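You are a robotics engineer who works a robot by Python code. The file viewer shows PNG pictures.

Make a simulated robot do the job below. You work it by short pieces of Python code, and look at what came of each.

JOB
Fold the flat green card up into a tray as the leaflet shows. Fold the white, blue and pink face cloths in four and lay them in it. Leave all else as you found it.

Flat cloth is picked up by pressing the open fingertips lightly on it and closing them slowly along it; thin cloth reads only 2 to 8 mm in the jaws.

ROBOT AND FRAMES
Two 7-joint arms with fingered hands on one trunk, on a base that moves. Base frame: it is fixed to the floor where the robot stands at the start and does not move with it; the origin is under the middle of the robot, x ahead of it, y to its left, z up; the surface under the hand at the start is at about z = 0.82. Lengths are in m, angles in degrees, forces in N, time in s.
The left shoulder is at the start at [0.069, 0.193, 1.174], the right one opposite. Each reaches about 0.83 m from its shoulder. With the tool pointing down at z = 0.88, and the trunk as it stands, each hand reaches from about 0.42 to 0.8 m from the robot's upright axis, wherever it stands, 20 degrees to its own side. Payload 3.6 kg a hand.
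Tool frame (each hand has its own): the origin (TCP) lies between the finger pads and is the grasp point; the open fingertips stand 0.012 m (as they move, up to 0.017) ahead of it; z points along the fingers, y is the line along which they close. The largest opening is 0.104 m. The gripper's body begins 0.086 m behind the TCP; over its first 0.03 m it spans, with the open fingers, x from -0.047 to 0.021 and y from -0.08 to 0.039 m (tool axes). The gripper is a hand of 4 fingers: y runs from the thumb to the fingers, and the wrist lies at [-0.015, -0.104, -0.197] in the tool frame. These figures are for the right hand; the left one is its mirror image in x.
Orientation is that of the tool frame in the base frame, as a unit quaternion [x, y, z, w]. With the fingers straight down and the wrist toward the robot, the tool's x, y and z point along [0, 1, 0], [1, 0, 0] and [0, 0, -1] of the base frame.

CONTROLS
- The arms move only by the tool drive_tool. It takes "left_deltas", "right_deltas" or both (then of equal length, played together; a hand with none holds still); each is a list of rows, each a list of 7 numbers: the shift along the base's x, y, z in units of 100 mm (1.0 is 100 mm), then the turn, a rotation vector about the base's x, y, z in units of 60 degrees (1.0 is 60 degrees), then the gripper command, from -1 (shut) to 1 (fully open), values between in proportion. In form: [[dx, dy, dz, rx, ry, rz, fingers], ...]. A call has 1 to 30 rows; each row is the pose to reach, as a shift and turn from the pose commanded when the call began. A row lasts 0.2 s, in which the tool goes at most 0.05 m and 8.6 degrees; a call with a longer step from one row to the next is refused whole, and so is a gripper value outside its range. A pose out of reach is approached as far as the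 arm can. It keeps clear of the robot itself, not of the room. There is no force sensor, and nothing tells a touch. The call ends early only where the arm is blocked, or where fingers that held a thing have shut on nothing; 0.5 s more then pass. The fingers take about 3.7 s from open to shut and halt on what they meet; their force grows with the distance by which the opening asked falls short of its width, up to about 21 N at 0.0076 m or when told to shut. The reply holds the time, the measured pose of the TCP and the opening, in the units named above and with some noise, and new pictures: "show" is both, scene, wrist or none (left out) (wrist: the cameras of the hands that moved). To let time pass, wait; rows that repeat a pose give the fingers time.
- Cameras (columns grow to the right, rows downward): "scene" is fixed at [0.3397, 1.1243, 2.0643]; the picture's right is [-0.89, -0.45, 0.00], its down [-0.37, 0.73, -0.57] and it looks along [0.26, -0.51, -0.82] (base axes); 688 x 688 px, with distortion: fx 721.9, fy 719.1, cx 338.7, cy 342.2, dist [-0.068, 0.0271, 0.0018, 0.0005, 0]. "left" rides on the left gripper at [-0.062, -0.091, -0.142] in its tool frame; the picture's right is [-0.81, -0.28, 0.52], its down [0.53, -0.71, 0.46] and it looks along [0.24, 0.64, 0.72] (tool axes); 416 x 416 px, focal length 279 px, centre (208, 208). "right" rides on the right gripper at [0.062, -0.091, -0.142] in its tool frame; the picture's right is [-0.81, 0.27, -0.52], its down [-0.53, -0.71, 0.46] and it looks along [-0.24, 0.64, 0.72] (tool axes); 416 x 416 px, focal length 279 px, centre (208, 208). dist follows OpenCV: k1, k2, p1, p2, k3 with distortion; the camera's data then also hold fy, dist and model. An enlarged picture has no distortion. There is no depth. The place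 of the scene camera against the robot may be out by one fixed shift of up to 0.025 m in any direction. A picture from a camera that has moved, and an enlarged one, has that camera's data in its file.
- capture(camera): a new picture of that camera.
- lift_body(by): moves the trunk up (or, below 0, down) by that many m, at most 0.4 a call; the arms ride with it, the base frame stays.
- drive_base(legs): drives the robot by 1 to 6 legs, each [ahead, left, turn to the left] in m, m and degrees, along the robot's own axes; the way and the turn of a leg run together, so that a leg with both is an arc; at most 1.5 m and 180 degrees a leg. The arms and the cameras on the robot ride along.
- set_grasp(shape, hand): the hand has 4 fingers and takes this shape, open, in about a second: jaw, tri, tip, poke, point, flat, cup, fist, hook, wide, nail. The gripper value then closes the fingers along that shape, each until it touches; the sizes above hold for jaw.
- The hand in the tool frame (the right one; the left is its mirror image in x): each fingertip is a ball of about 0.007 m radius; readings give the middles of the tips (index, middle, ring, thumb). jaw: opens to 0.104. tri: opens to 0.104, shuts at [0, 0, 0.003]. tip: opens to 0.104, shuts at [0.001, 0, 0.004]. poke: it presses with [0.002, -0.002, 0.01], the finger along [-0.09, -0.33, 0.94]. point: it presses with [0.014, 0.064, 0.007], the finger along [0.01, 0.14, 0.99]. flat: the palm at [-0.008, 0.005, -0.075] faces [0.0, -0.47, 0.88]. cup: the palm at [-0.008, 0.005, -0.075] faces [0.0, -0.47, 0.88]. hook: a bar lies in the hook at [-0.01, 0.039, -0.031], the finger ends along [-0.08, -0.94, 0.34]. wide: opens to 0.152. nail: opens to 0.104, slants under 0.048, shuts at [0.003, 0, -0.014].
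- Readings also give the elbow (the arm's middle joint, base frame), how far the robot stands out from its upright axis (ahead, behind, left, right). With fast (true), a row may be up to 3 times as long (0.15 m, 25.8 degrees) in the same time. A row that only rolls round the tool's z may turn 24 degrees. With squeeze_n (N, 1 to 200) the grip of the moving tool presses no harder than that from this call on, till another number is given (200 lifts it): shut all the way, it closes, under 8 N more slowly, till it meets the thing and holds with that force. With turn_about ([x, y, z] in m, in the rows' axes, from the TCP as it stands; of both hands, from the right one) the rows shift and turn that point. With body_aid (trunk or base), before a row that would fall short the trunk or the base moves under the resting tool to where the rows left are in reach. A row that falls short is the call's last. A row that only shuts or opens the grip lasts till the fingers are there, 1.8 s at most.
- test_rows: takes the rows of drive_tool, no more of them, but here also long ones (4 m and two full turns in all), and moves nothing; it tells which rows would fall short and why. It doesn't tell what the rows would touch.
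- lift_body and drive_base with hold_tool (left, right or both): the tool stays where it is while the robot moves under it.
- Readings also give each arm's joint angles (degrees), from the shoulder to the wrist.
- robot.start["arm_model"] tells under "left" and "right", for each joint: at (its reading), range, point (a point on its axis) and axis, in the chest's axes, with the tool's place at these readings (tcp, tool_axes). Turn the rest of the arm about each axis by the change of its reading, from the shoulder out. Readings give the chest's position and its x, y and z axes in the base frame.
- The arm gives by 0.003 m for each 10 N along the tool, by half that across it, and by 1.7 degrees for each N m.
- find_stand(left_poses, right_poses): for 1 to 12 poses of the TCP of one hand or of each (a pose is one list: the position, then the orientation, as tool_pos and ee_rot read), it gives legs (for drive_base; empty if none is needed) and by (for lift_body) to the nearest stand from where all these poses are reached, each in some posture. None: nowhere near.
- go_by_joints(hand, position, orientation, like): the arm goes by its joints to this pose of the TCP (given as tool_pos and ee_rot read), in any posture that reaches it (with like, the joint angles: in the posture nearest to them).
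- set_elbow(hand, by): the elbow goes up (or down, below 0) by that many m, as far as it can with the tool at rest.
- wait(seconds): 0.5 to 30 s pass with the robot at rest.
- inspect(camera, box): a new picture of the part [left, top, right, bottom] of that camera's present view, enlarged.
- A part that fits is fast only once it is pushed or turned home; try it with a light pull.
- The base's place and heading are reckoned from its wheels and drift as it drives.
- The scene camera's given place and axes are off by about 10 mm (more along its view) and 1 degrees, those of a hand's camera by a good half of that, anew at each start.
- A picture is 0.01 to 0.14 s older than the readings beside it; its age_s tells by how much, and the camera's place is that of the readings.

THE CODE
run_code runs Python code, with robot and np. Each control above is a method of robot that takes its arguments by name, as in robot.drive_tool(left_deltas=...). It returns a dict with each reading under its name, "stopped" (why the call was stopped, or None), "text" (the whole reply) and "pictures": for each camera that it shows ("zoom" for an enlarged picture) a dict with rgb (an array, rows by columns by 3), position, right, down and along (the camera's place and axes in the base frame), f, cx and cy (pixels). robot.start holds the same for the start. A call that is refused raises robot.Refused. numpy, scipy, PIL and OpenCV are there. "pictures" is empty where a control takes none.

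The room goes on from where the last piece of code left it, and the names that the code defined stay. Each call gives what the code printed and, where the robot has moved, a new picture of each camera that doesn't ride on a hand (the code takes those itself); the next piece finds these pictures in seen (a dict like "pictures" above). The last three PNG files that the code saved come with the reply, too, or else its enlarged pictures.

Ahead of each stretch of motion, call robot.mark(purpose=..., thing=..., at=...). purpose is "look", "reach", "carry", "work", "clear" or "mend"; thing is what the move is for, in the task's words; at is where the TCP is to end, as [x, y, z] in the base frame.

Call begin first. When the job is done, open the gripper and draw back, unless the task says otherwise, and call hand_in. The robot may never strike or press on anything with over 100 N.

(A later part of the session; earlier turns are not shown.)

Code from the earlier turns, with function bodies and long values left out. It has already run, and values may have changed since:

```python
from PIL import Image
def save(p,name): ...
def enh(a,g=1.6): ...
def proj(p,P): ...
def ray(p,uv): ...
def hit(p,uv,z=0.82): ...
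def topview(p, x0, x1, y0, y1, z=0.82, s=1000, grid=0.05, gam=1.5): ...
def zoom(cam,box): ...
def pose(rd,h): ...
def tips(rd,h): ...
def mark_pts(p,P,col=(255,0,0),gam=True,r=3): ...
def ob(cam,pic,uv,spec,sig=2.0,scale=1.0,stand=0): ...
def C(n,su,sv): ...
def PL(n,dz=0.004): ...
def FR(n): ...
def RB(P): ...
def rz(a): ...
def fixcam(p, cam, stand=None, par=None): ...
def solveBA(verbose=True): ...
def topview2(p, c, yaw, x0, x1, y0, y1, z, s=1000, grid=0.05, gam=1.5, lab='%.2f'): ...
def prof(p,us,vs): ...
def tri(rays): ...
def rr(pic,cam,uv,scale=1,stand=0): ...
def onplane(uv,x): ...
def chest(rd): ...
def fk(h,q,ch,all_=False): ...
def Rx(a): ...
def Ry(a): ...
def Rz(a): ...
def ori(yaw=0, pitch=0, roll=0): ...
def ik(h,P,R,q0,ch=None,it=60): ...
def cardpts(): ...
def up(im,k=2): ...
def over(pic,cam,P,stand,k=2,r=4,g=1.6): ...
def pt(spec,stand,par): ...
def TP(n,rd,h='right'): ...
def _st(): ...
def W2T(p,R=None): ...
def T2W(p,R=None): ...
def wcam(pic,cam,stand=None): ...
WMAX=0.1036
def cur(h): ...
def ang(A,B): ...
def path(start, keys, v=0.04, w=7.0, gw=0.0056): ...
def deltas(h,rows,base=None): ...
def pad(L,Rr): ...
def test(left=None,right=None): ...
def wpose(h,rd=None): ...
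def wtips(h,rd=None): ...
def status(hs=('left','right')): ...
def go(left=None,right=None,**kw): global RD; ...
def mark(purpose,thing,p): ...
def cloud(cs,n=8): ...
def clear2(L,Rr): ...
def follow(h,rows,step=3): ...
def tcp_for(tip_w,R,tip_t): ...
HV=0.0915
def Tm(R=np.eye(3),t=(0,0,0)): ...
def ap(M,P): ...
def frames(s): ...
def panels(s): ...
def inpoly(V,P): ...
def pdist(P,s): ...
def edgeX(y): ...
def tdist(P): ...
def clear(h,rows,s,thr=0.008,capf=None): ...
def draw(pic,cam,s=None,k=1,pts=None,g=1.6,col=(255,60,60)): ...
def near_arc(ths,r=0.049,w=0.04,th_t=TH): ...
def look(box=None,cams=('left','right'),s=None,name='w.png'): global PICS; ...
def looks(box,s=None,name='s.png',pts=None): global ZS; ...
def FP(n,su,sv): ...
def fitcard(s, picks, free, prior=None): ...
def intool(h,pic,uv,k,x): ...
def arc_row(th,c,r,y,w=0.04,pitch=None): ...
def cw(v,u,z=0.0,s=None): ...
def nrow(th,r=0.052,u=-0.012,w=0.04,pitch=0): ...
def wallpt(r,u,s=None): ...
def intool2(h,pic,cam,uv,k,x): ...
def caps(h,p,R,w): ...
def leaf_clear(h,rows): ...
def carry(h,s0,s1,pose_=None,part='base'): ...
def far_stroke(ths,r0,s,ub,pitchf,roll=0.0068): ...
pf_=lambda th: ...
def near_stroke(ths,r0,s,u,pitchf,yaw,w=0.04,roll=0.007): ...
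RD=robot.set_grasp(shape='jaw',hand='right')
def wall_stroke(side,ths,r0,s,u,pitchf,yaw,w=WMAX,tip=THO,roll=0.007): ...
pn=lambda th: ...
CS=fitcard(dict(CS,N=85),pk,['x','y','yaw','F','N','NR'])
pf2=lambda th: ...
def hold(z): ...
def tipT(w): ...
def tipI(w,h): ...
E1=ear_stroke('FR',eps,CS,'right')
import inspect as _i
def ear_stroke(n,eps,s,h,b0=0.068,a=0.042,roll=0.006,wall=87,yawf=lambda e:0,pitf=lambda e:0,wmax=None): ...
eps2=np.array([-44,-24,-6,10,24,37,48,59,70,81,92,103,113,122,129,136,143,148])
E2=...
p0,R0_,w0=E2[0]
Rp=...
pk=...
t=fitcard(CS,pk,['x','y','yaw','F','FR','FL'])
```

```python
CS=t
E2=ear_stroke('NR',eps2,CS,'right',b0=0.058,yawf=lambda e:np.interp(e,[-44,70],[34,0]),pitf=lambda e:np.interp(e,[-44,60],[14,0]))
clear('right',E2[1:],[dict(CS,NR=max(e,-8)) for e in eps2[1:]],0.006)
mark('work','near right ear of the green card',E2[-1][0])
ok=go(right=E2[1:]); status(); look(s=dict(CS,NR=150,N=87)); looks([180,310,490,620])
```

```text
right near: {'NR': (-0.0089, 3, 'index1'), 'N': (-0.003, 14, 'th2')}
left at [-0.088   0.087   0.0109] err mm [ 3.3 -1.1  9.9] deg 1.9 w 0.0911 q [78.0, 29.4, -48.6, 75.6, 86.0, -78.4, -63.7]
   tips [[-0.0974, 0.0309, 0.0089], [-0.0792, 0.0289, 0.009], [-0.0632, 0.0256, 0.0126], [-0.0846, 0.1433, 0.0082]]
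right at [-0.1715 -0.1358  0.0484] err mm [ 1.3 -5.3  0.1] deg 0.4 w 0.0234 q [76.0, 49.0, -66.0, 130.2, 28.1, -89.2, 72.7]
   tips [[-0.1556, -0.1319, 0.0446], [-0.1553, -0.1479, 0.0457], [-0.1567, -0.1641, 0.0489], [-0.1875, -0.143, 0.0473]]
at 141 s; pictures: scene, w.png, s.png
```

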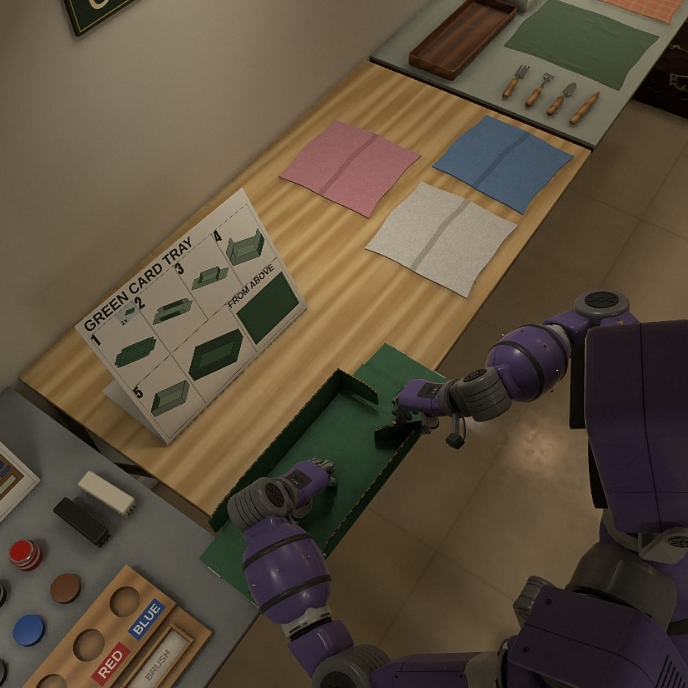

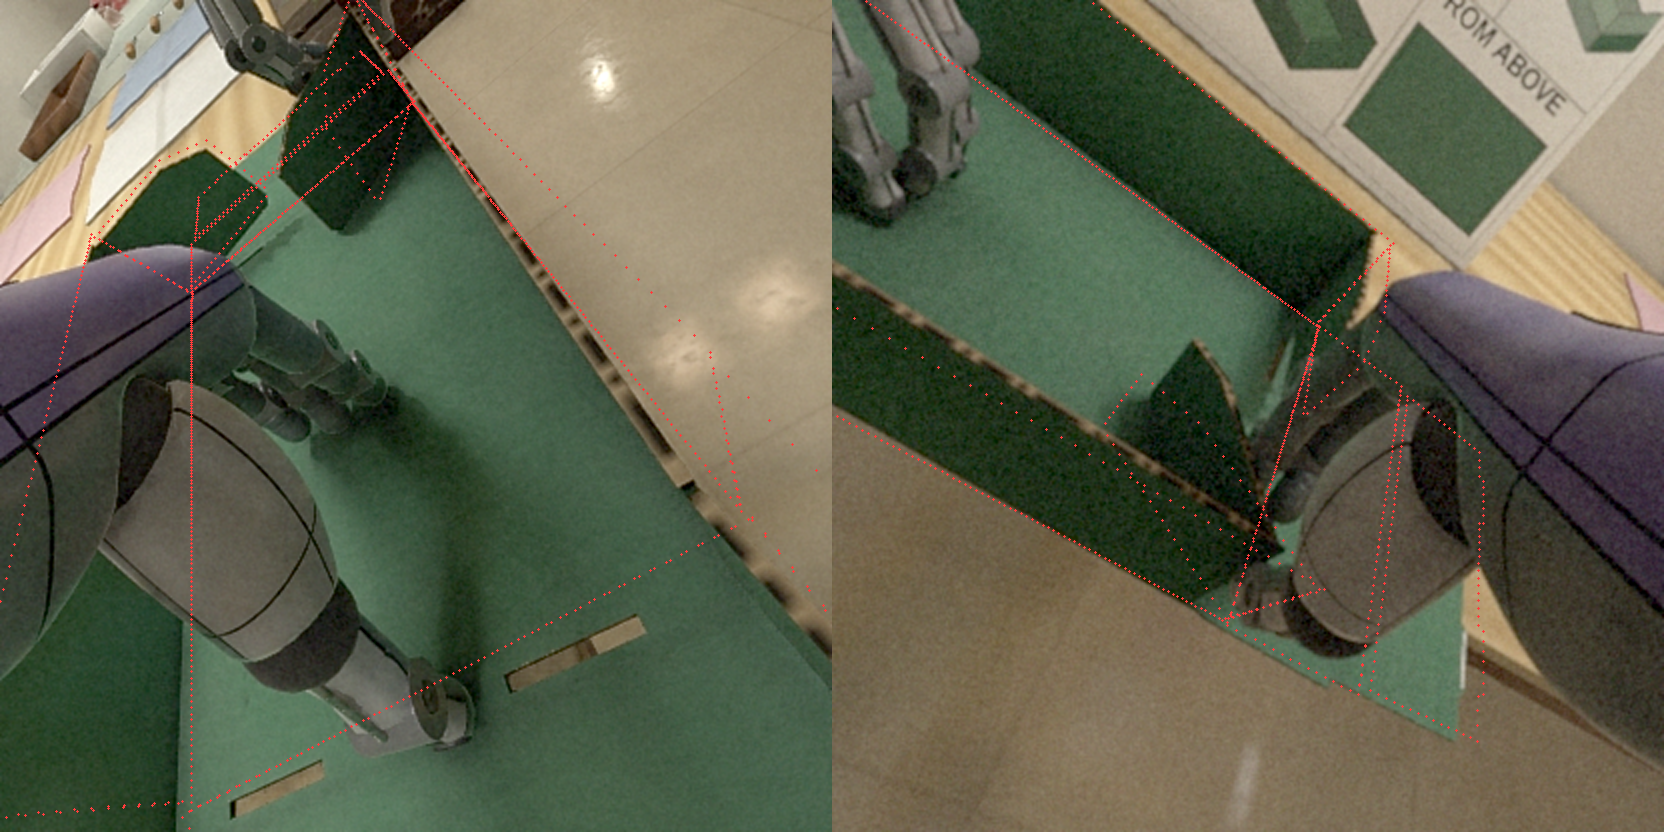

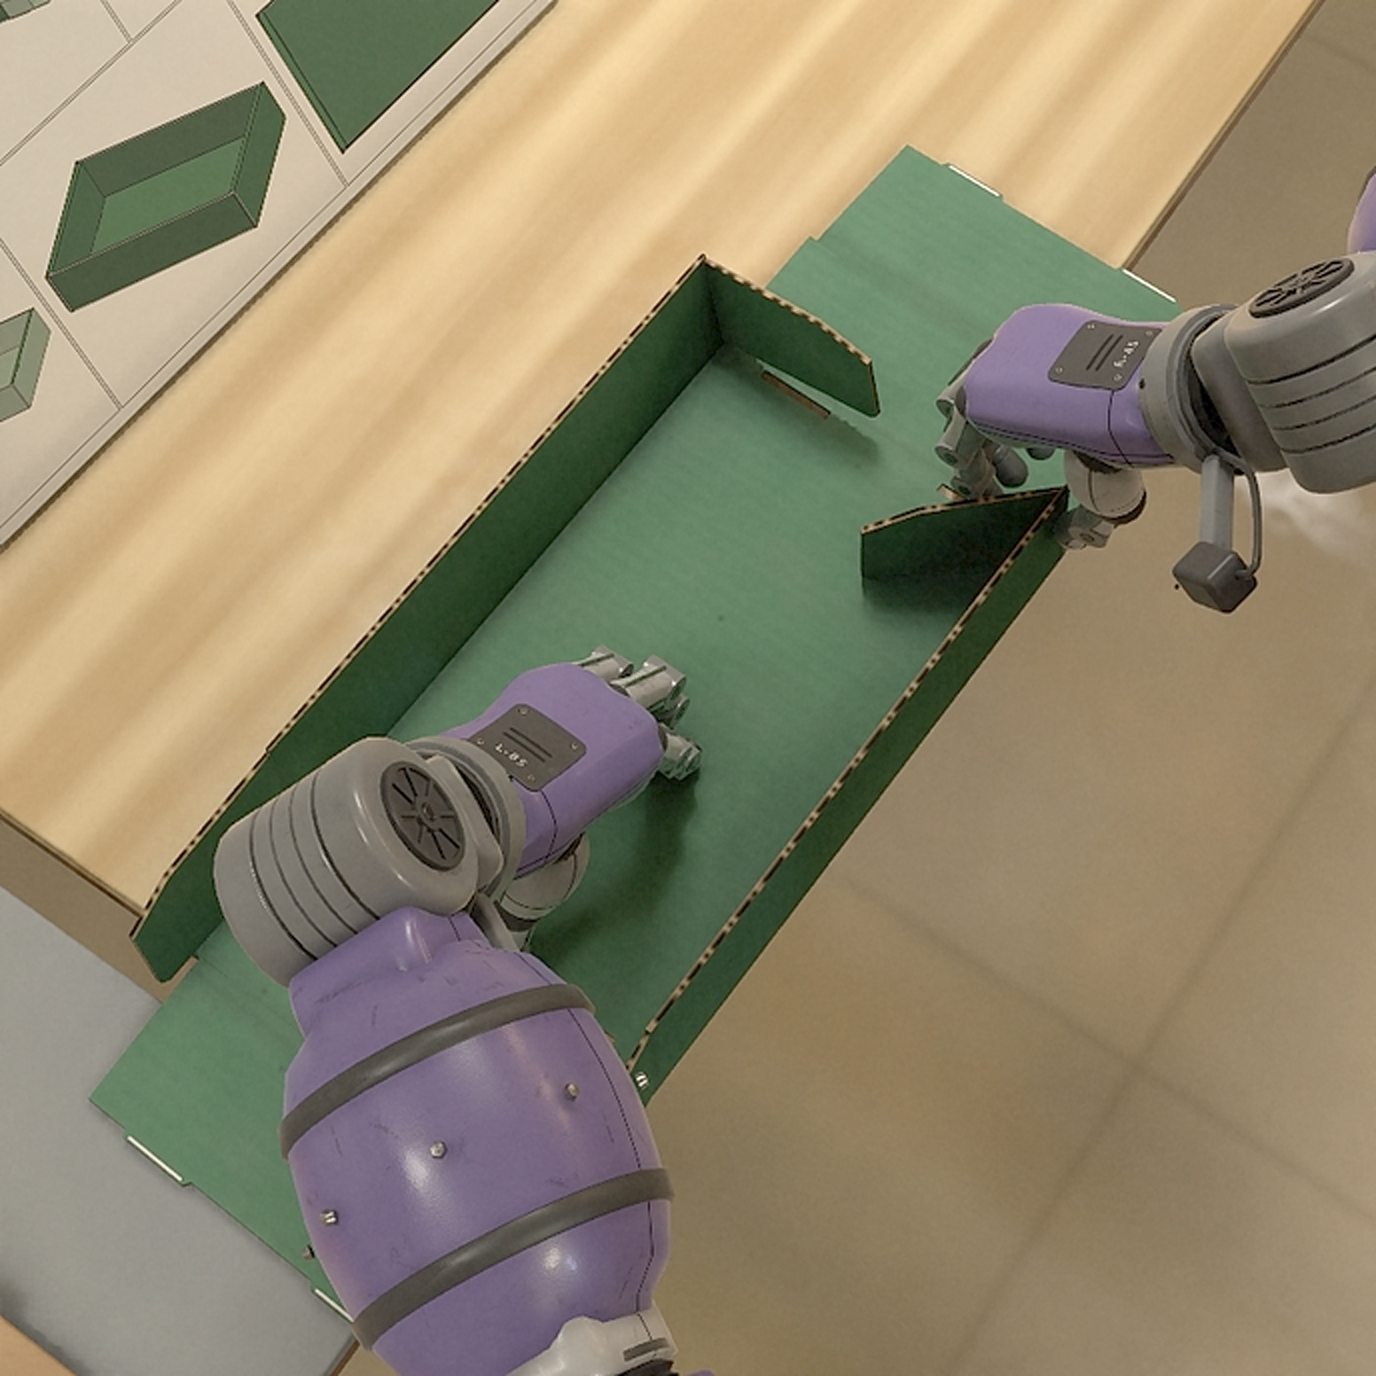

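```python
pk=[(ZS,'scene',2,[((703,257),'wall',-1,1),((873,363),'ear2',-1,1),((879,411),'ear3',-1,1),((906,145),'inner',-1,1),((810,238),'outer',-1,1),((89,1099),'inner',1,1),((132,937),'ear2',1,1),((1066,489),'wall',-1,-1),((862,531),'ear2',-1,-1),((862,577),'ear3',-1,-1),((650,1029),'wall',1,-1)])]
t=fitcard(dict(CS,NR=130,N=95),pk,['x','y','yaw','F','FR','FL','N','NR'])
Image.fromarray(draw(ZS,'scene',t,2,pts=wtips('right'))).save('s.png')
print(RD['text'])
RD=robot.wait(seconds=0.5); status()
clear('right',[(*wpose('right'),0.0234)],t,0.01)
```

```text
{'x': (-0.0801, 0.0004), 'y': (-0.0028, 0.0003), 'yaw': (-4.2, 0.1), 'F': (81.7, 0.5), 'FR': (87.9, 0.5), 'FL': (-1.1, 0.7), 'N': (91.7, 0.6), 'NR': (134.2, 0.5)}
res mm [1.4 0.8 0.7 0.6 0.7 0.3 0.6 2.8 0.6 0.7 1.7]
time: 140.1
left_tool_pos: [0.627, 0.7251, 0.8326]
left_ee_rot: [0.997, -0.081, 0.008, 0.014]
left_width: 0.0911
left_shape: jaw
left_fingertips: [[-0.006, 0.0565, 0.0034], [0.0122, 0.0574, 0.0037], [0.0285, 0.0598, 0.0004], [0.0001, -0.0565, 0.0012]]
left_joint angles: [78.0, 29.4, -48.6, 75.6, 86.0, -78.4, -63.7]
left_elbow: [0.414, 0.987, 1.008]
right_tool_pos: [0.5212, 0.512, 0.8701]
right_ee_rot: [0.757, 0.653, -0.001, 0.002]
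right_width: 0.0234
right_shape: jaw
right_fingertips: [[0.0046, 0.0157, 0.0038], [-0.0113, 0.0167, 0.0028], [-0.0276, 0.016, -0.0004], [-0.0079, -0.0157, 0.0011]]
right_joint angles: [76.0, 49.0, -66.0, 130.2, 28.1, -89.2, 72.7]
right_elbow: [0.282, 0.26, 1.033]
right joints allow a turn about the tool's z of: [90.0, -240.0]
trunk travel left (down, up): [-0.407, 0.129]
robot x, y, heading: [0.0832, 0.6925, -6.1]
stands out: [0.61, 0.26, 0.4, 0.48]
chest position: [0.1316, 0.6886, 1.1827]
chest axes: [[0.8808, -0.094, -0.4641], [0.1065, 0.9943, 0.0007], [0.4614, -0.05, 0.8858]]
left at [-0.0888  0.0861  0.0105] err mm [ 2.6 -2.   9.5] deg 1.5 w 0.0917 q [78.2, 29.1, -48.8, 75.5, 86.0, -78.7, -63.9]
   tips [[-0.0985, 0.0301, 0.0083], [-0.082, 0.0254, 0.008], [-0.0644, 0.0245, 0.0119], [-0.0857, 0.1412, 0.0089]]
right at [-0.172  -0.1316  0.0488] err mm [ 0.8 -1.   0.5] deg 0.3 w 0.0195 q [75.9, 48.6, -66.0, 130.4, 28.0, -89.3, 73.0]
   tips [[-0.1546, -0.1266, 0.0449], [-0.1547, -0.1434, 0.0444], [-0.16, -0.1594, 0.0488], [-0.191, -0.1321, 0.0456]]
right near: {'N': (0.0029, 0, 'th2'), 'NR': (-0.0011, 0, 'index2')}
at 144 s; pictures: scene, s.png
```

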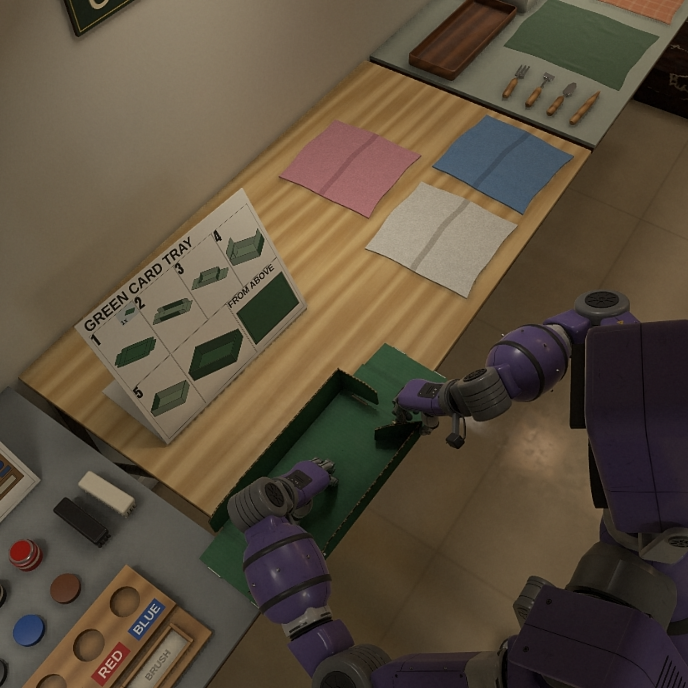

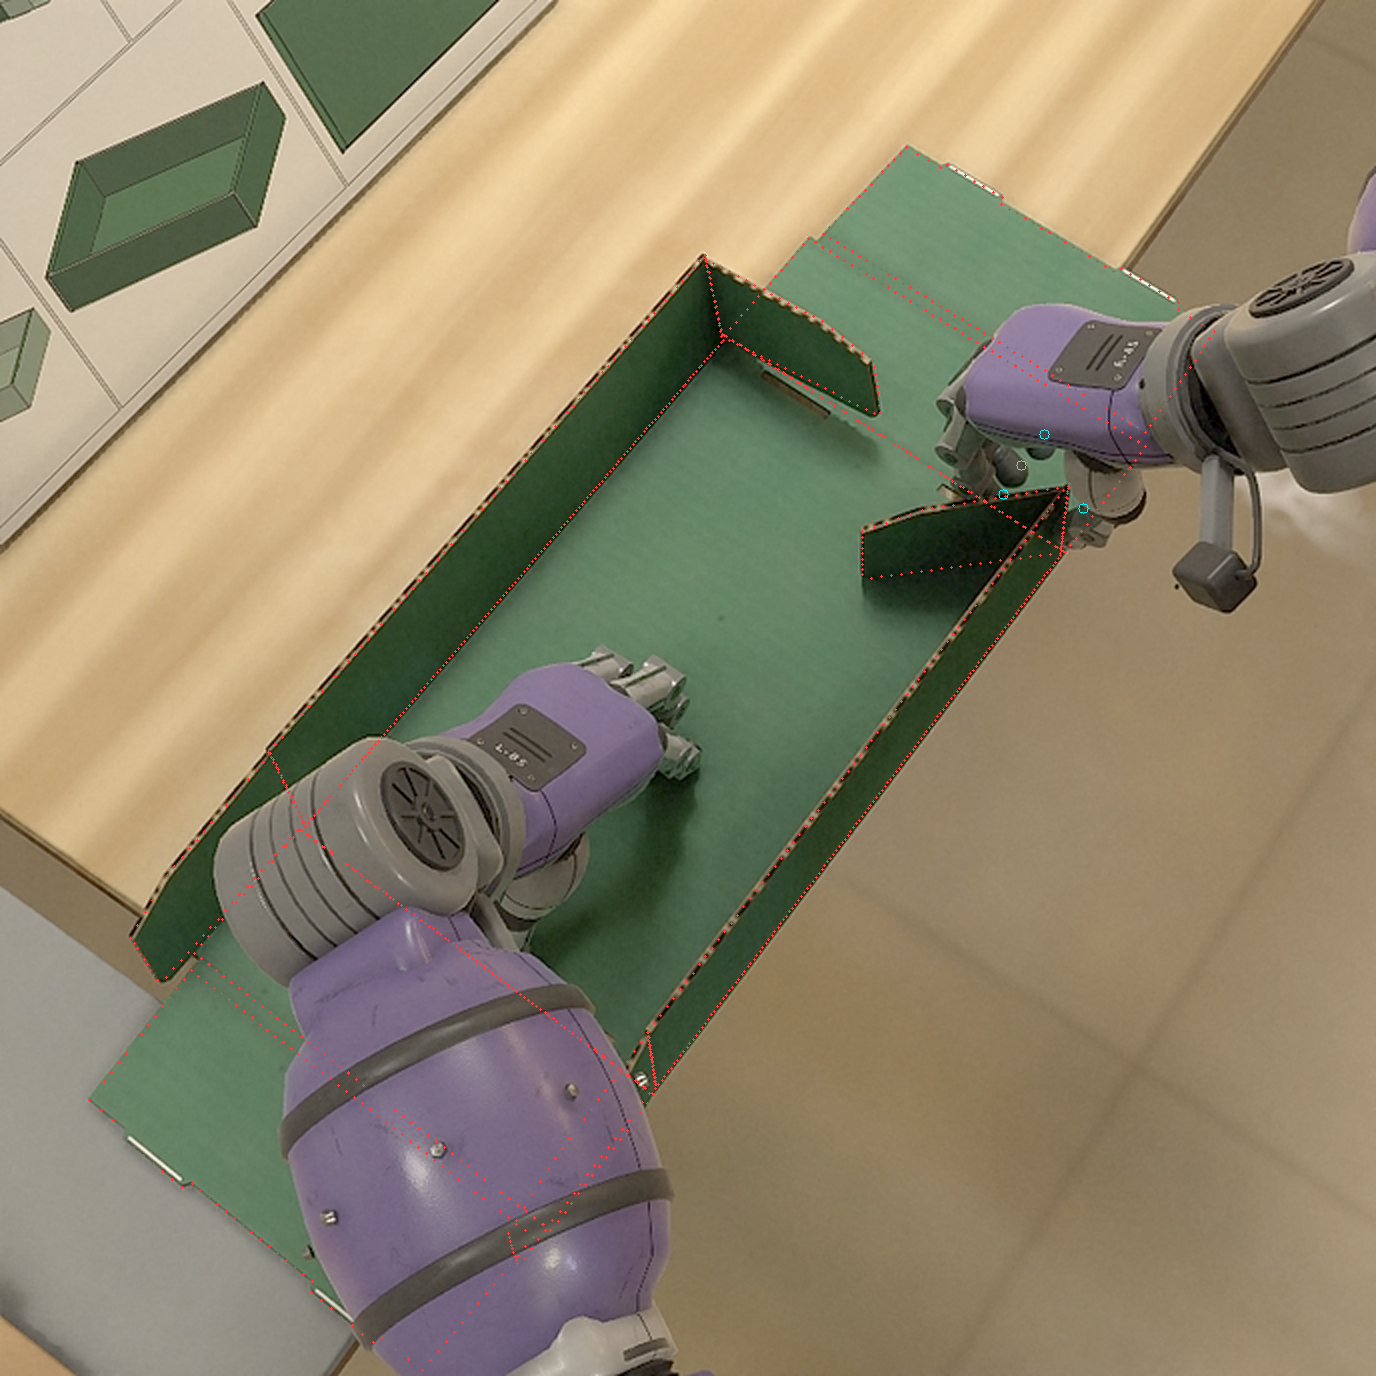

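```python
CS=dict(t,N=88)
E2b=ear_stroke('NR',[141,146,150,153],CS,'right',b0=0.058,wall=88)
print([(r_[0].round(4).tolist(),round(r_[2],4)) for r_ in E2b], cur('right')[0], cur('right')[2])
E2b=[(p,R,min(w,cur('right')[2])) for p,R,w in E2b]
mark('work','near right ear of the green card',E2b[-1][0])
ok=go(right=E2b); status(); look(s=dict(CS,NR=153)); looks([180,310,490,620],dict(CS,NR=153))
```

```text
[([-0.1692, -0.1192, 0.048], 0.0276), ([-0.1704, -0.1167, 0.0479], 0.0247), ([-0.1715, -0.1149, 0.0478], 0.0223), ([-0.1723, -0.1137, 0.0477], 0.0204)] [-0.17276809 -0.13051742  0.04831174] 0.023568250522642498
left at [-0.0891  0.0848  0.0108] err mm [ 2.2 -3.3  9.8] deg 1.6 w 0.0924 q [78.2, 29.0, -48.9, 75.6, 85.9, -78.6, -63.6]
   tips [[-0.0988, 0.0287, 0.0086], [-0.0818, 0.0252, 0.0088], [-0.0646, 0.0232, 0.0122], [-0.0872, 0.1412, 0.0083]]
right at [-0.172  -0.1143  0.0475] err mm [ 0.4 -0.6 -0.2] deg 0.3 w 0.0211 q [76.1, 44.3, -66.8, 129.4, 26.1, -93.3, 75.3]
   tips [[-0.1526, -0.1099, 0.0433], [-0.155, -0.1267, 0.0431], [-0.1602, -0.1423, 0.0479], [-0.1927, -0.1147, 0.0447]]
at 147 s; pictures: scene, w.png, s.png
```

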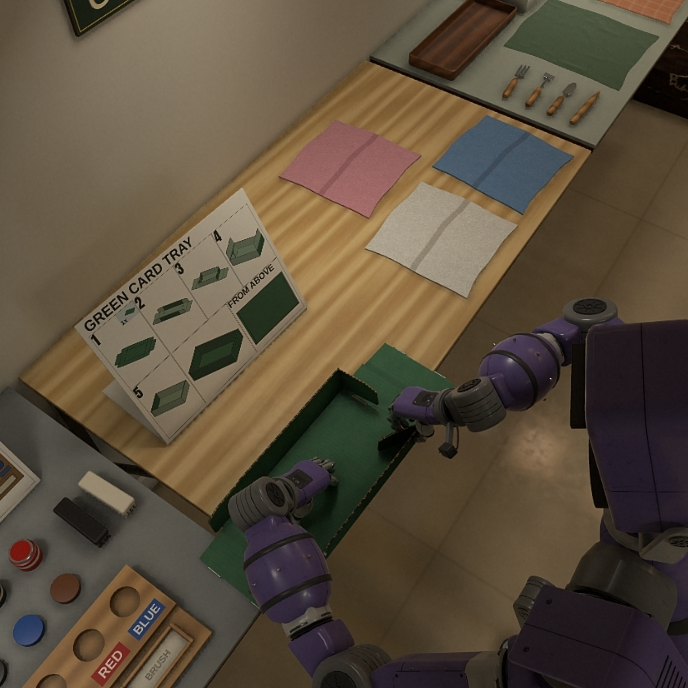

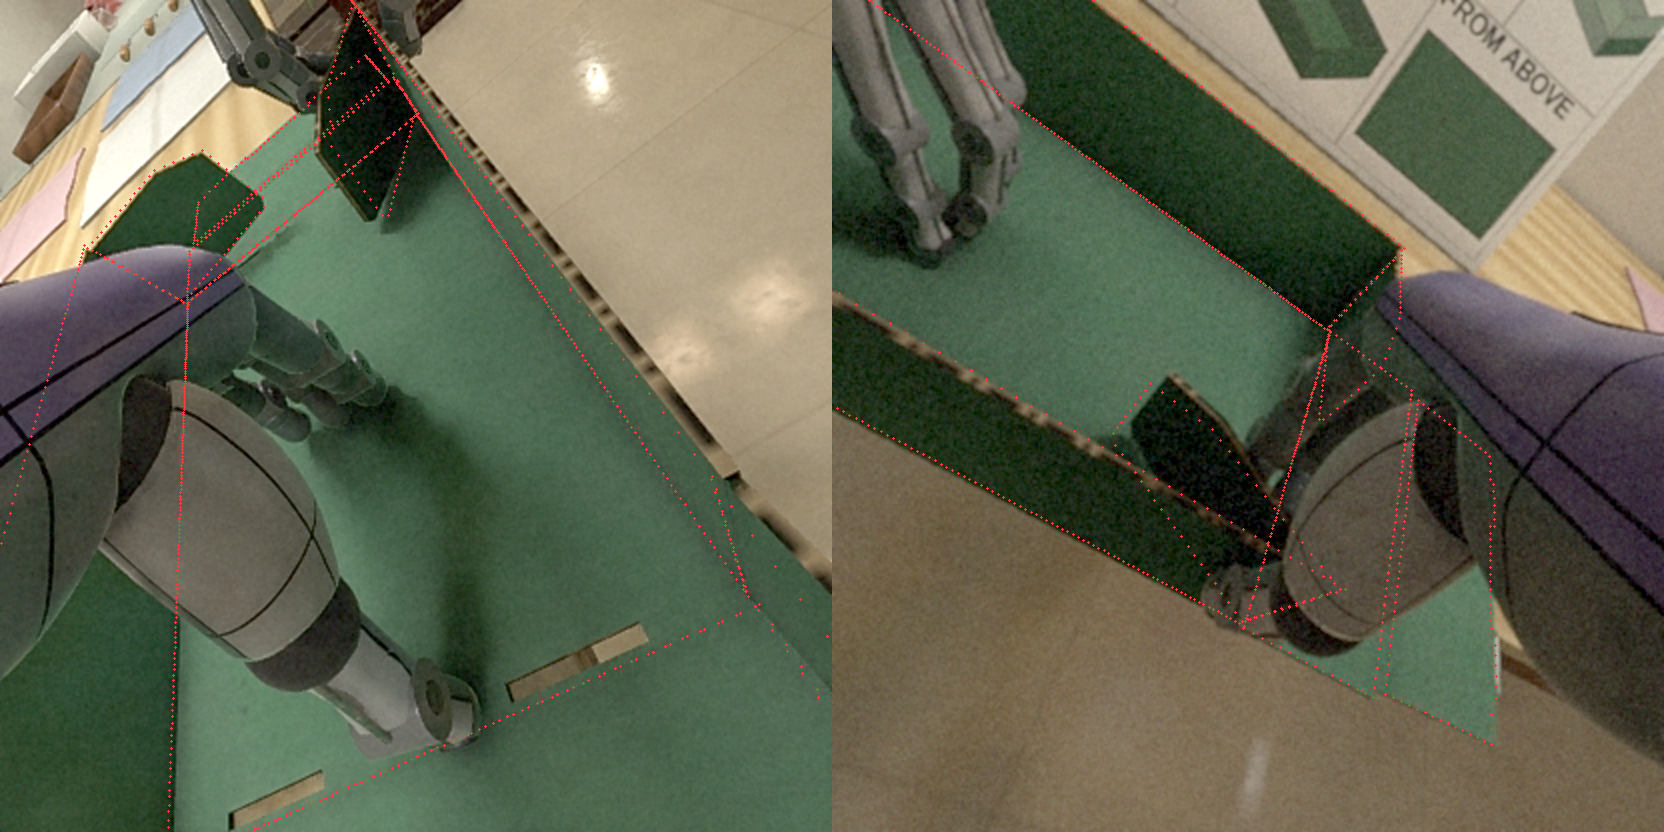

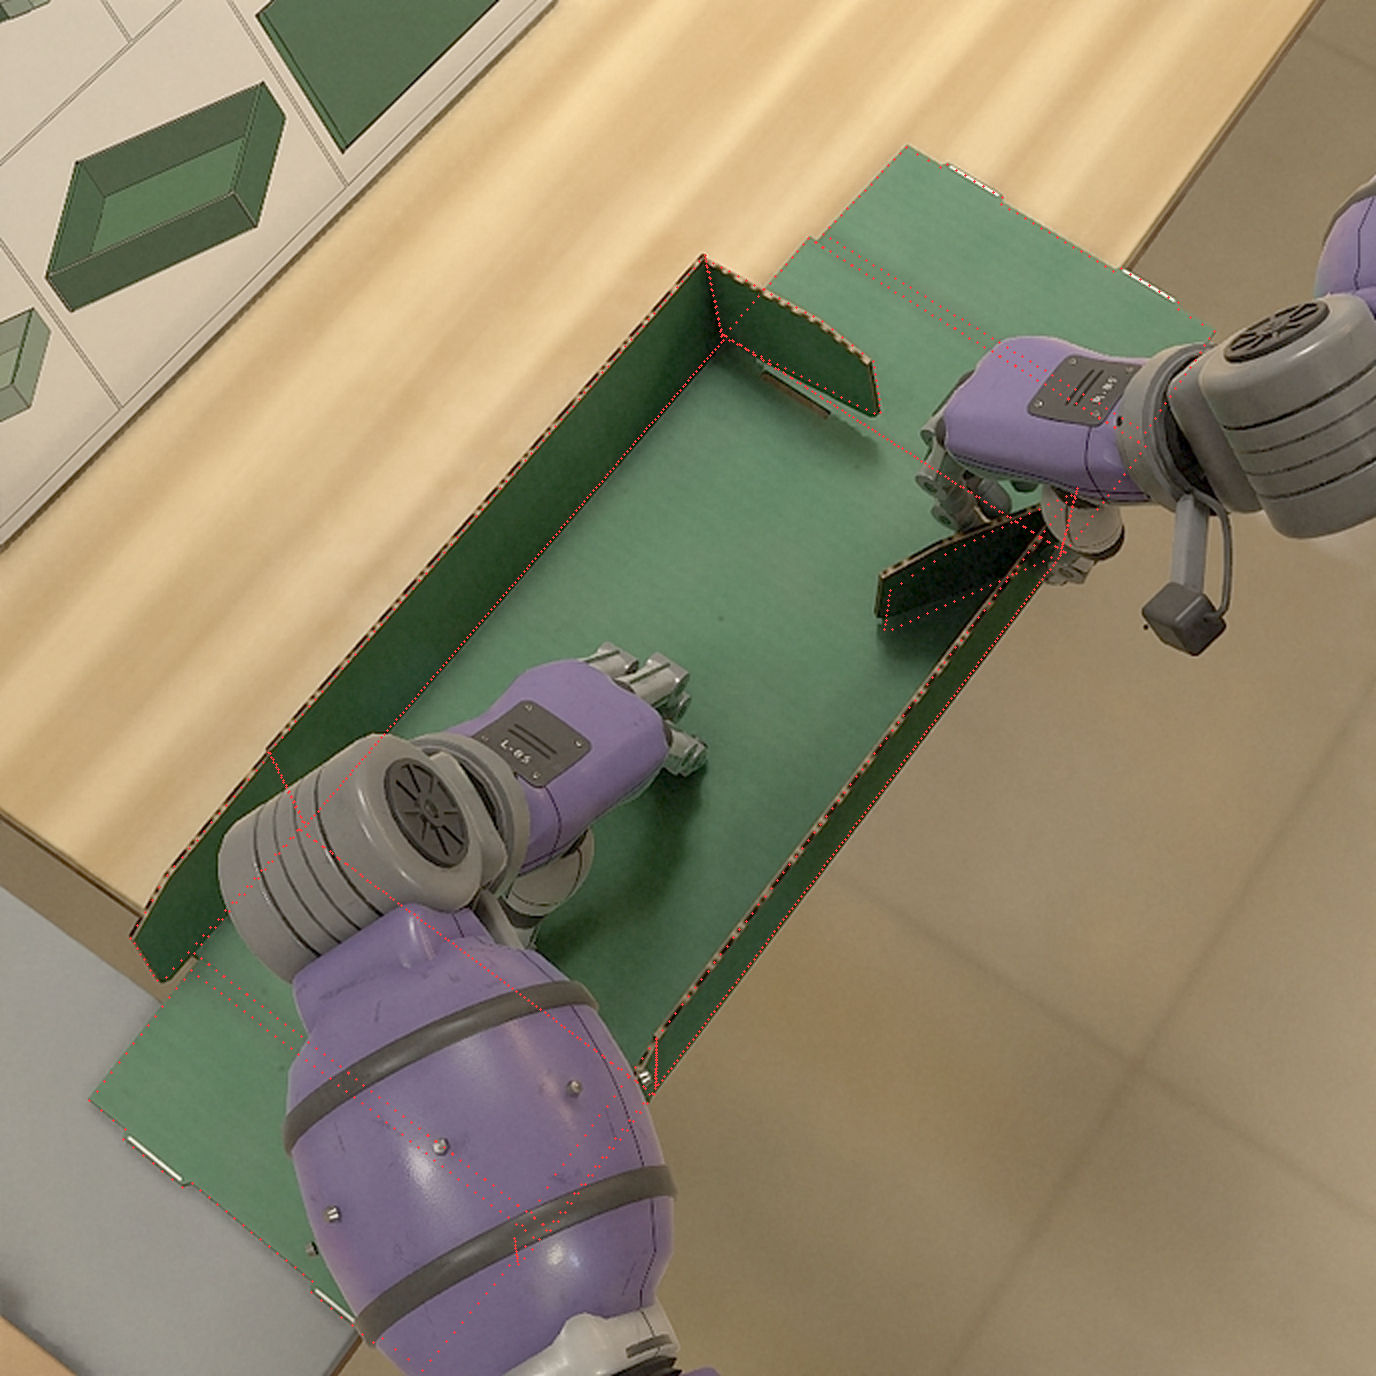

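```python
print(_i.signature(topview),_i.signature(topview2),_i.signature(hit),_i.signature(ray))
sp=robot.capture(camera='scene')['pictures']['scene']; q=wcam(sp,'scene')
def whit(q,uv,z=0.0):
    d=ray(q,uv); return q['position']+d*(z-q['position'][2])/d[2]
for n,uv,z in[('eraserW',(134,505),0.02),('eraserW2',(90,471),0.02),('eraserB',(108,537),0.02),('board1',(130,566),0.02),('board2',(213,633),0.02),('gray edge',(250,622),0),('gray edge2',(205,688),0),('gray side',(150,505),0),('leafBL',(170,444),0)]:
    print(n,whit(q,np.array(uv,float),z).round(3))
def ear_stroke(n,eps,s,h,b0=0.068,a=0.042,roll=0.006,wall=87,yawf=lambda e:0,pitf=lambda e:0,mg=([80,118,138],[0.010,0.008,0])):
    sv=1 if n[0]=='F' else -1; su=1 if n[1]=='L' else -1; rows=[]; Rb=Rz(-s['yaw'])
    for e in eps:
        R=ori(s['yaw']+yawf(e),pitf(e))
        b=b0-roll*np.radians(max(e,0)); t=dict(s,**{n:e}); t[n[0]]=np.interp(e,[80,125],[s[n[0]],wall])
        P=ap(frames(t)[n],[sv*a,su*b,-0.0088]); v=sv*(Rb@(P-[s['x'],s['y'],0]))[0]
        vb=HV+P[2]/np.tan(np.radians(t[n[0]]))+0.0085+np.interp(e,*mg)
        w=float(np.clip(vb-v-0.015,0.01,0.1)) if e>=77 else None
        rows.append([P,R,w])
    w0=max(r_[2] for r_ in rows if r_[2] is not None)
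    return [(tcp_for(P,R,tipT(w or w0) if sv>0 else tipI(w or w0,h)),R,w or w0) for P,R,w in rows]
rel=ear_stroke('NR',[146,137,126,112,96,80],dict(CS,N=85),'right',b0=0.058,wall=88)
S1=dict(CS,N=84,NR=84)
HR=(cw(-0.006,-0.025,0.001),ori(CS['yaw']+90,0),WMAX)
Rp=path(cur('right'),[(*r_,0.015) for r_ in rel]+[(cw(-0.07,-0.175,0.088),ori(CS['yaw']+14,0),0.062),(cw(-0.03,-0.10,0.105),ori(CS['yaw']+62,0),0.09),(cw(-0.008,-0.032,0.06),HR[1],WMAX),(cw(-0.006,-0.025,0.02),HR[1],WMAX,0.025),(*HR,0.008)])
eps1=np.array([-30,-10,4,15,26,37,48,59,70,81,92,103,113,122,130,137,144,150])
E3=ear_stroke('FL',eps1,S1,'left')
p0,R0_,w0=E3[0]
pl,Rl,wl=cur('left')
Lp=path(cur('left'),[(pl+[0,0,0.02],Rl,wl,0.012),(cw(0.0,0.125,0.085),ori(CS['yaw']-78,0),0.095),(cw(0.085,0.19,0.105),ori(CS['yaw']-32,0),0.075),(p0+[0,0,0.045],R0_,w0),(p0,R0_,w0,0.025)])
print(len(Rp),len(Lp)); d=10
Lp2=[cur('left')]*d+Lp
clear('right',Rp[9:],S1,0.012); clear('left',Lp,S1,0.012); clear2(Lp2,Rp); leaf_clear('left',Lp+E3); clear2(E3,[HR])
test(left=Lp2,right=Rp); test(left=Lp+E3)
```

```text
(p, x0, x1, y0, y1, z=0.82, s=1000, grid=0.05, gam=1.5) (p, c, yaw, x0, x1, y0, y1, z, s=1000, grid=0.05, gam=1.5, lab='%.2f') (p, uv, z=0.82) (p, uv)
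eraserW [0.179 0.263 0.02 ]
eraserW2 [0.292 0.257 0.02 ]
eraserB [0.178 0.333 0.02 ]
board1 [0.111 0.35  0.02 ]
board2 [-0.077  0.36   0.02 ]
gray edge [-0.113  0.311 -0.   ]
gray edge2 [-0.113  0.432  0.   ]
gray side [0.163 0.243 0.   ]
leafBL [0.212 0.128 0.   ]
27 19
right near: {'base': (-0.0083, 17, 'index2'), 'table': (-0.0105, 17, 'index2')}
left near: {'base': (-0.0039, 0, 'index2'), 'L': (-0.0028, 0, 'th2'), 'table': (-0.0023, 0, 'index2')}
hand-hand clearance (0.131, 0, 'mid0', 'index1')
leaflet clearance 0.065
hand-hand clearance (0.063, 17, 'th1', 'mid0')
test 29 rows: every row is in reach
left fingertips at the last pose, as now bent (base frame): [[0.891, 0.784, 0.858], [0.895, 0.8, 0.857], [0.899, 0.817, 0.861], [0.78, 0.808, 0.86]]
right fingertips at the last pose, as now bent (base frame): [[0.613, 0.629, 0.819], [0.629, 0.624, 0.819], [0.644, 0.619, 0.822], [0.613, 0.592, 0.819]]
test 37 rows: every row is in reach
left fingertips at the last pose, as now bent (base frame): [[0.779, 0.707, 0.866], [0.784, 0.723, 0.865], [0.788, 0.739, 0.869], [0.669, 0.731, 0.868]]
at 149 s; pictures: scene
```

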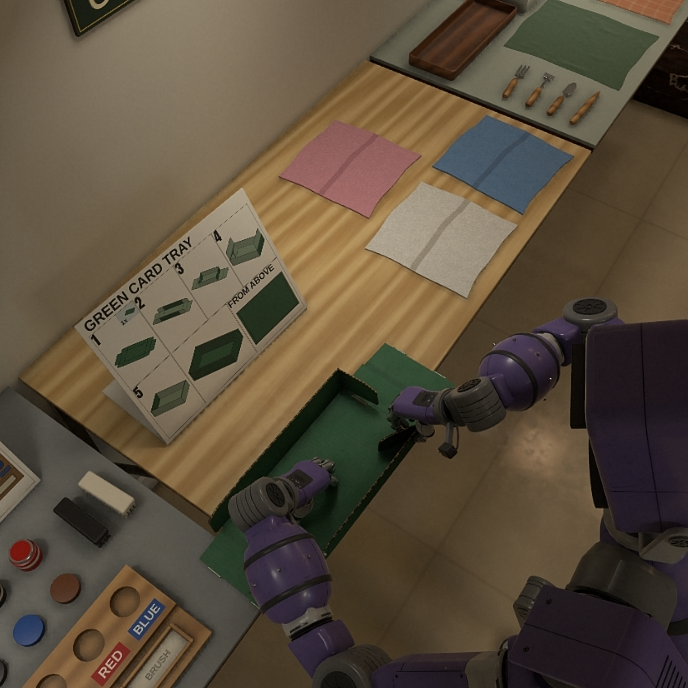

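```python
mark('reach','far left ear of the green card',p0)
ok=go(left=Lp2,right=Rp); status(); look(s=S1); looks([170,320,480,630],S1)
```

```text
left at [0.1122 0.1825 0.0394] err mm [ 0.9 -0.3  0. ] deg 0.2 w 0.062 q [92.3, 17.0, -47.8, 42.8, 40.8, -56.6, 13.6]
   tips [[0.1498, 0.1731, 0.0355], [0.1507, 0.1903, 0.035], [0.153, 0.2063, 0.0397], [0.0732, 0.1856, 0.0357]]
right at [-0.0861 -0.0268  0.0112] err mm [ 1.9  0.5 10.2] deg 2.0 w 0.1013 q [85.9, 28.0, -65.7, 77.6, 89.3, -63.4, -49.2]
   tips [[-0.0873, 0.032, 0.0101], [-0.0714, 0.0304, 0.0099], [-0.0535, 0.0309, 0.0125], [-0.0906, -0.0865, 0.0069]]
at 156 s; pictures: scene, w.png, s.png
```

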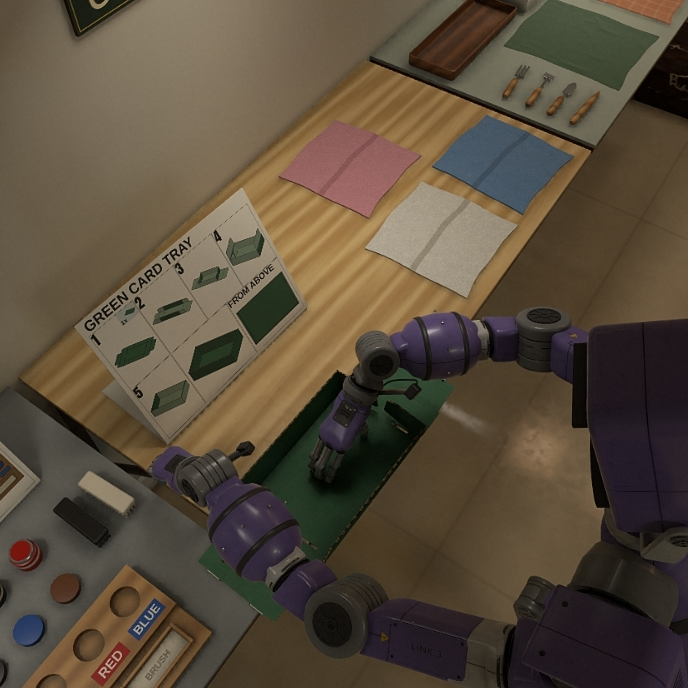

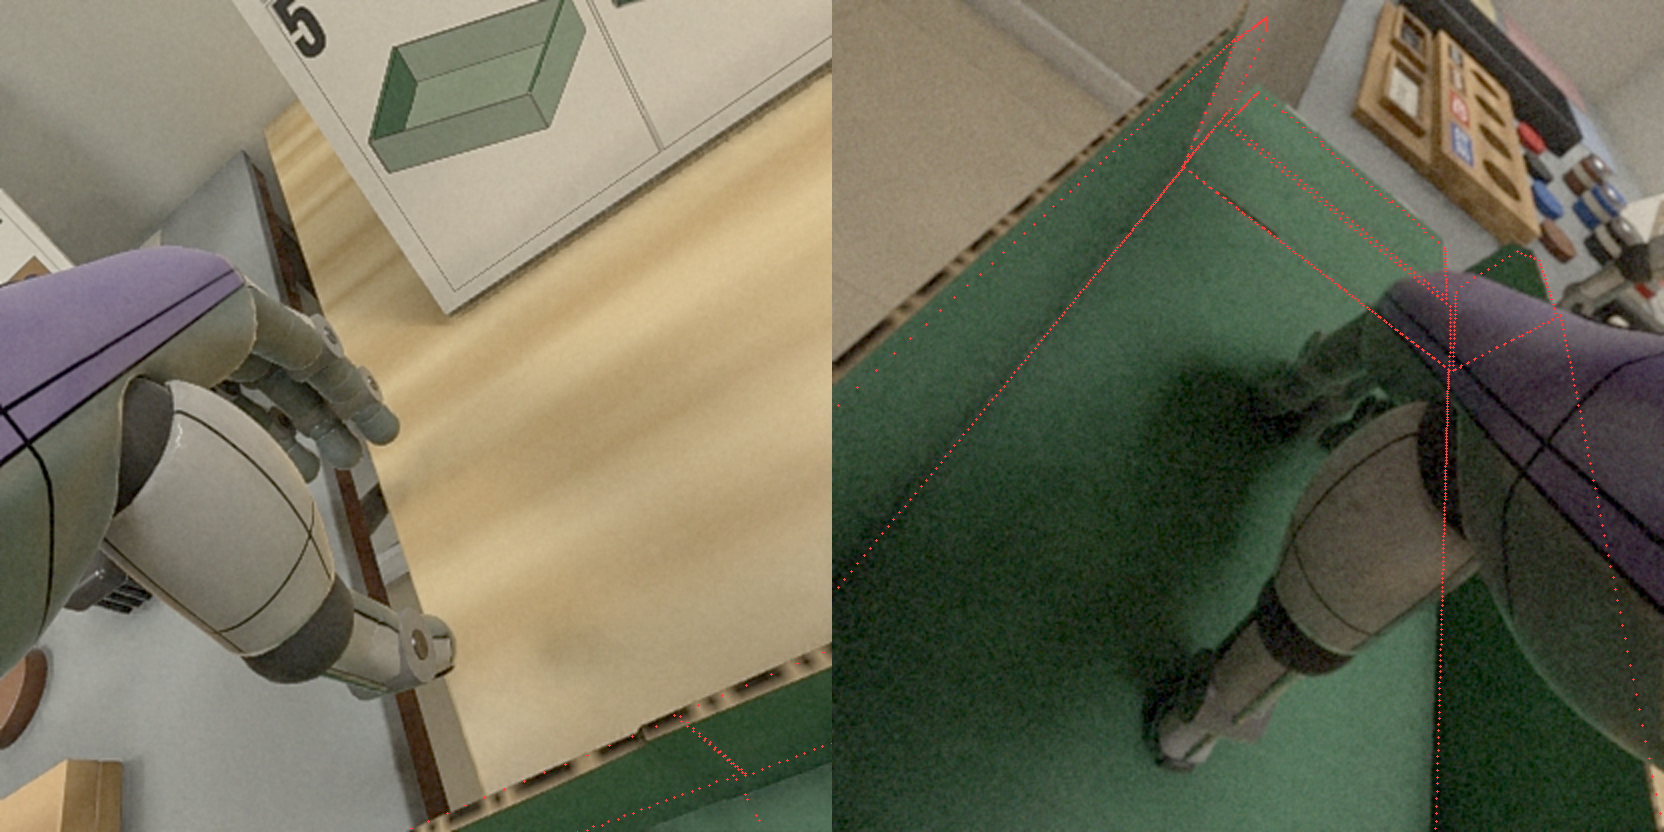

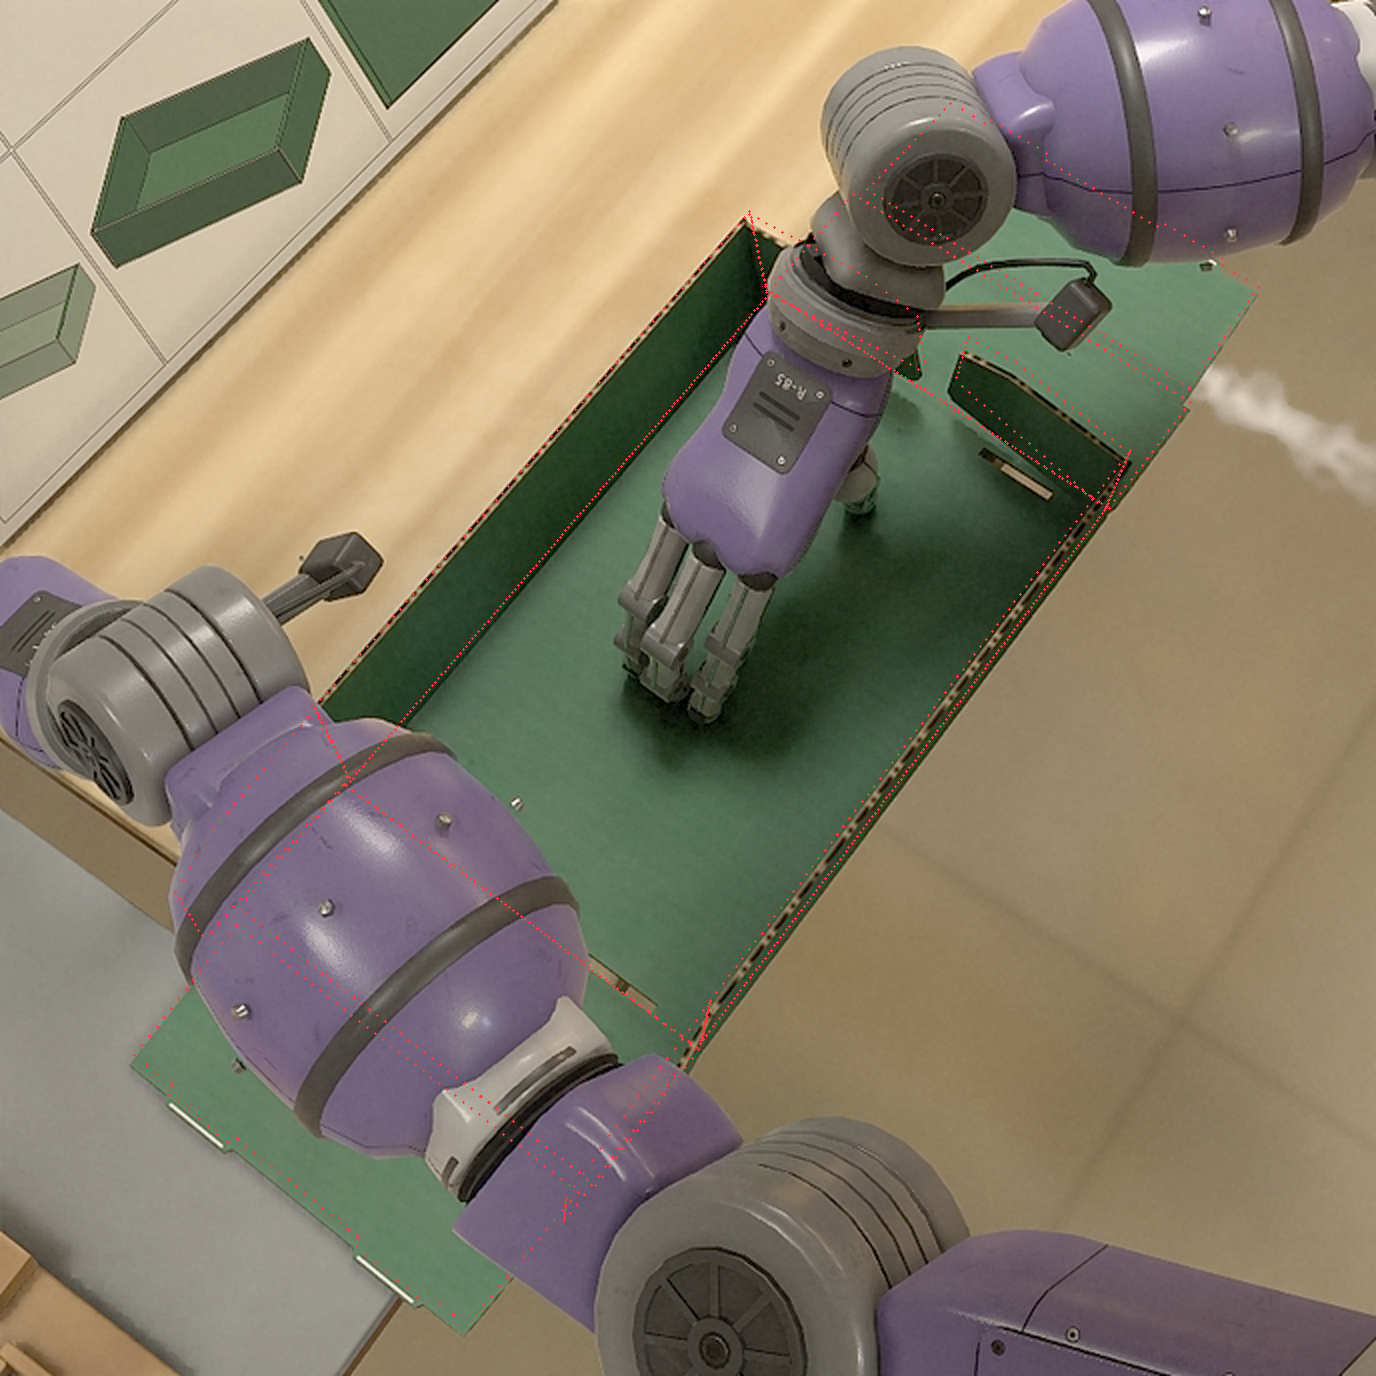

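```python
pk=[(ZS,'scene',2,[((131,1066),'inner',1,1),((467,1334),'inner',1,-1),((1189,409),'outer',-1,-1),((1258,295),'inner',-1,-1),((746,219),'wall',-1,1),((1130,462),'wall',-1,-1),((962,354),'ear2',-1,-1),((948,392),'ear3',-1,-1)])]
CS=fitcard(S1,pk,['x','y','yaw','F','N','NR'])
E3=ear_stroke('FL',eps1,CS,'left')
clear('left',E3[1:],[dict(CS,FL=max(e,0)) for e in eps1[1:]],0.006); clear2(E3,None)
print([(r_[0].round(3).tolist(),round(r_[2],3)) for r_ in E3])
mark('work','far left ear of the green card',E3[-1][0])
ok=go(left=E3[1:]); status(); look(s=dict(CS,FL=150,F=87)); looks([170,320,480,630],dict(CS,FL=150,F=87))
```

```text
{'x': (-0.082, 0.0003), 'y': (0.0013, 0.0003), 'yaw': (-4.2, 0.1), 'F': (80.4, 0.7), 'N': (82.6, 0.6), 'NR': (87.2, 0.5)}
res mm [0.2 1.5 0.2 0.3 0.2 0.8 0.2 0.1]
left near: {'FL': (-0.0053, 1, 'th2'), 'F': (-0.0054, 15, 'ring2')}
hand-hand clearance (0.065, 17, 'th1', 'mid0')
[([0.11, 0.187, 0.038], 0.062), ([0.09, 0.199, 0.042], 0.062), ([0.074, 0.203, 0.045], 0.062), ([0.062, 0.202, 0.047], 0.062), ([0.049, 0.199, 0.049], 0.062), ([0.038, 0.194, 0.05], 0.062), ([0.029, 0.187, 0.052], 0.062), ([0.02, 0.178, 0.053], 0.062), ([0.014, 0.168, 0.054], 0.062), ([0.01, 0.158, 0.055], 0.062), ([0.007, 0.147, 0.053], 0.062), ([0.004, 0.136, 0.052], 0.06), ([0.003, 0.126, 0.05], 0.057), ([0.003, 0.118, 0.049], 0.052), ([0.002, 0.112, 0.048], 0.044), ([0.003, 0.107, 0.048], 0.037), ([0.005, 0.102, 0.048], 0.032), ([0.007, 0.099, 0.048], 0.027)]
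left at [0.0072 0.0992 0.0481] err mm [0.7 0.3 0.6] deg 0.2 w 0.0221 q [80.3, 24.9, -51.4, 85.7, 29.8, -76.2, 40.3]
   tips [[0.0228, 0.0922, 0.0452], [0.0251, 0.109, 0.046], [0.0253, 0.1249, 0.0478], [-0.0054, 0.0995, 0.0466]]
right at [-0.0859 -0.0271  0.0102] err mm [2.1 0.2 9.2] deg 1.6 w 0.095 q [86.2, 27.9, -65.9, 77.7, 89.1, -63.6, -48.9]
   tips [[-0.0872, 0.0317, 0.0087], [-0.0698, 0.034, 0.0092], [-0.0534, 0.0307, 0.0111], [-0.0898, -0.0869, 0.0077]]
at 162 s; pictures: scene, w.png, s.png
```

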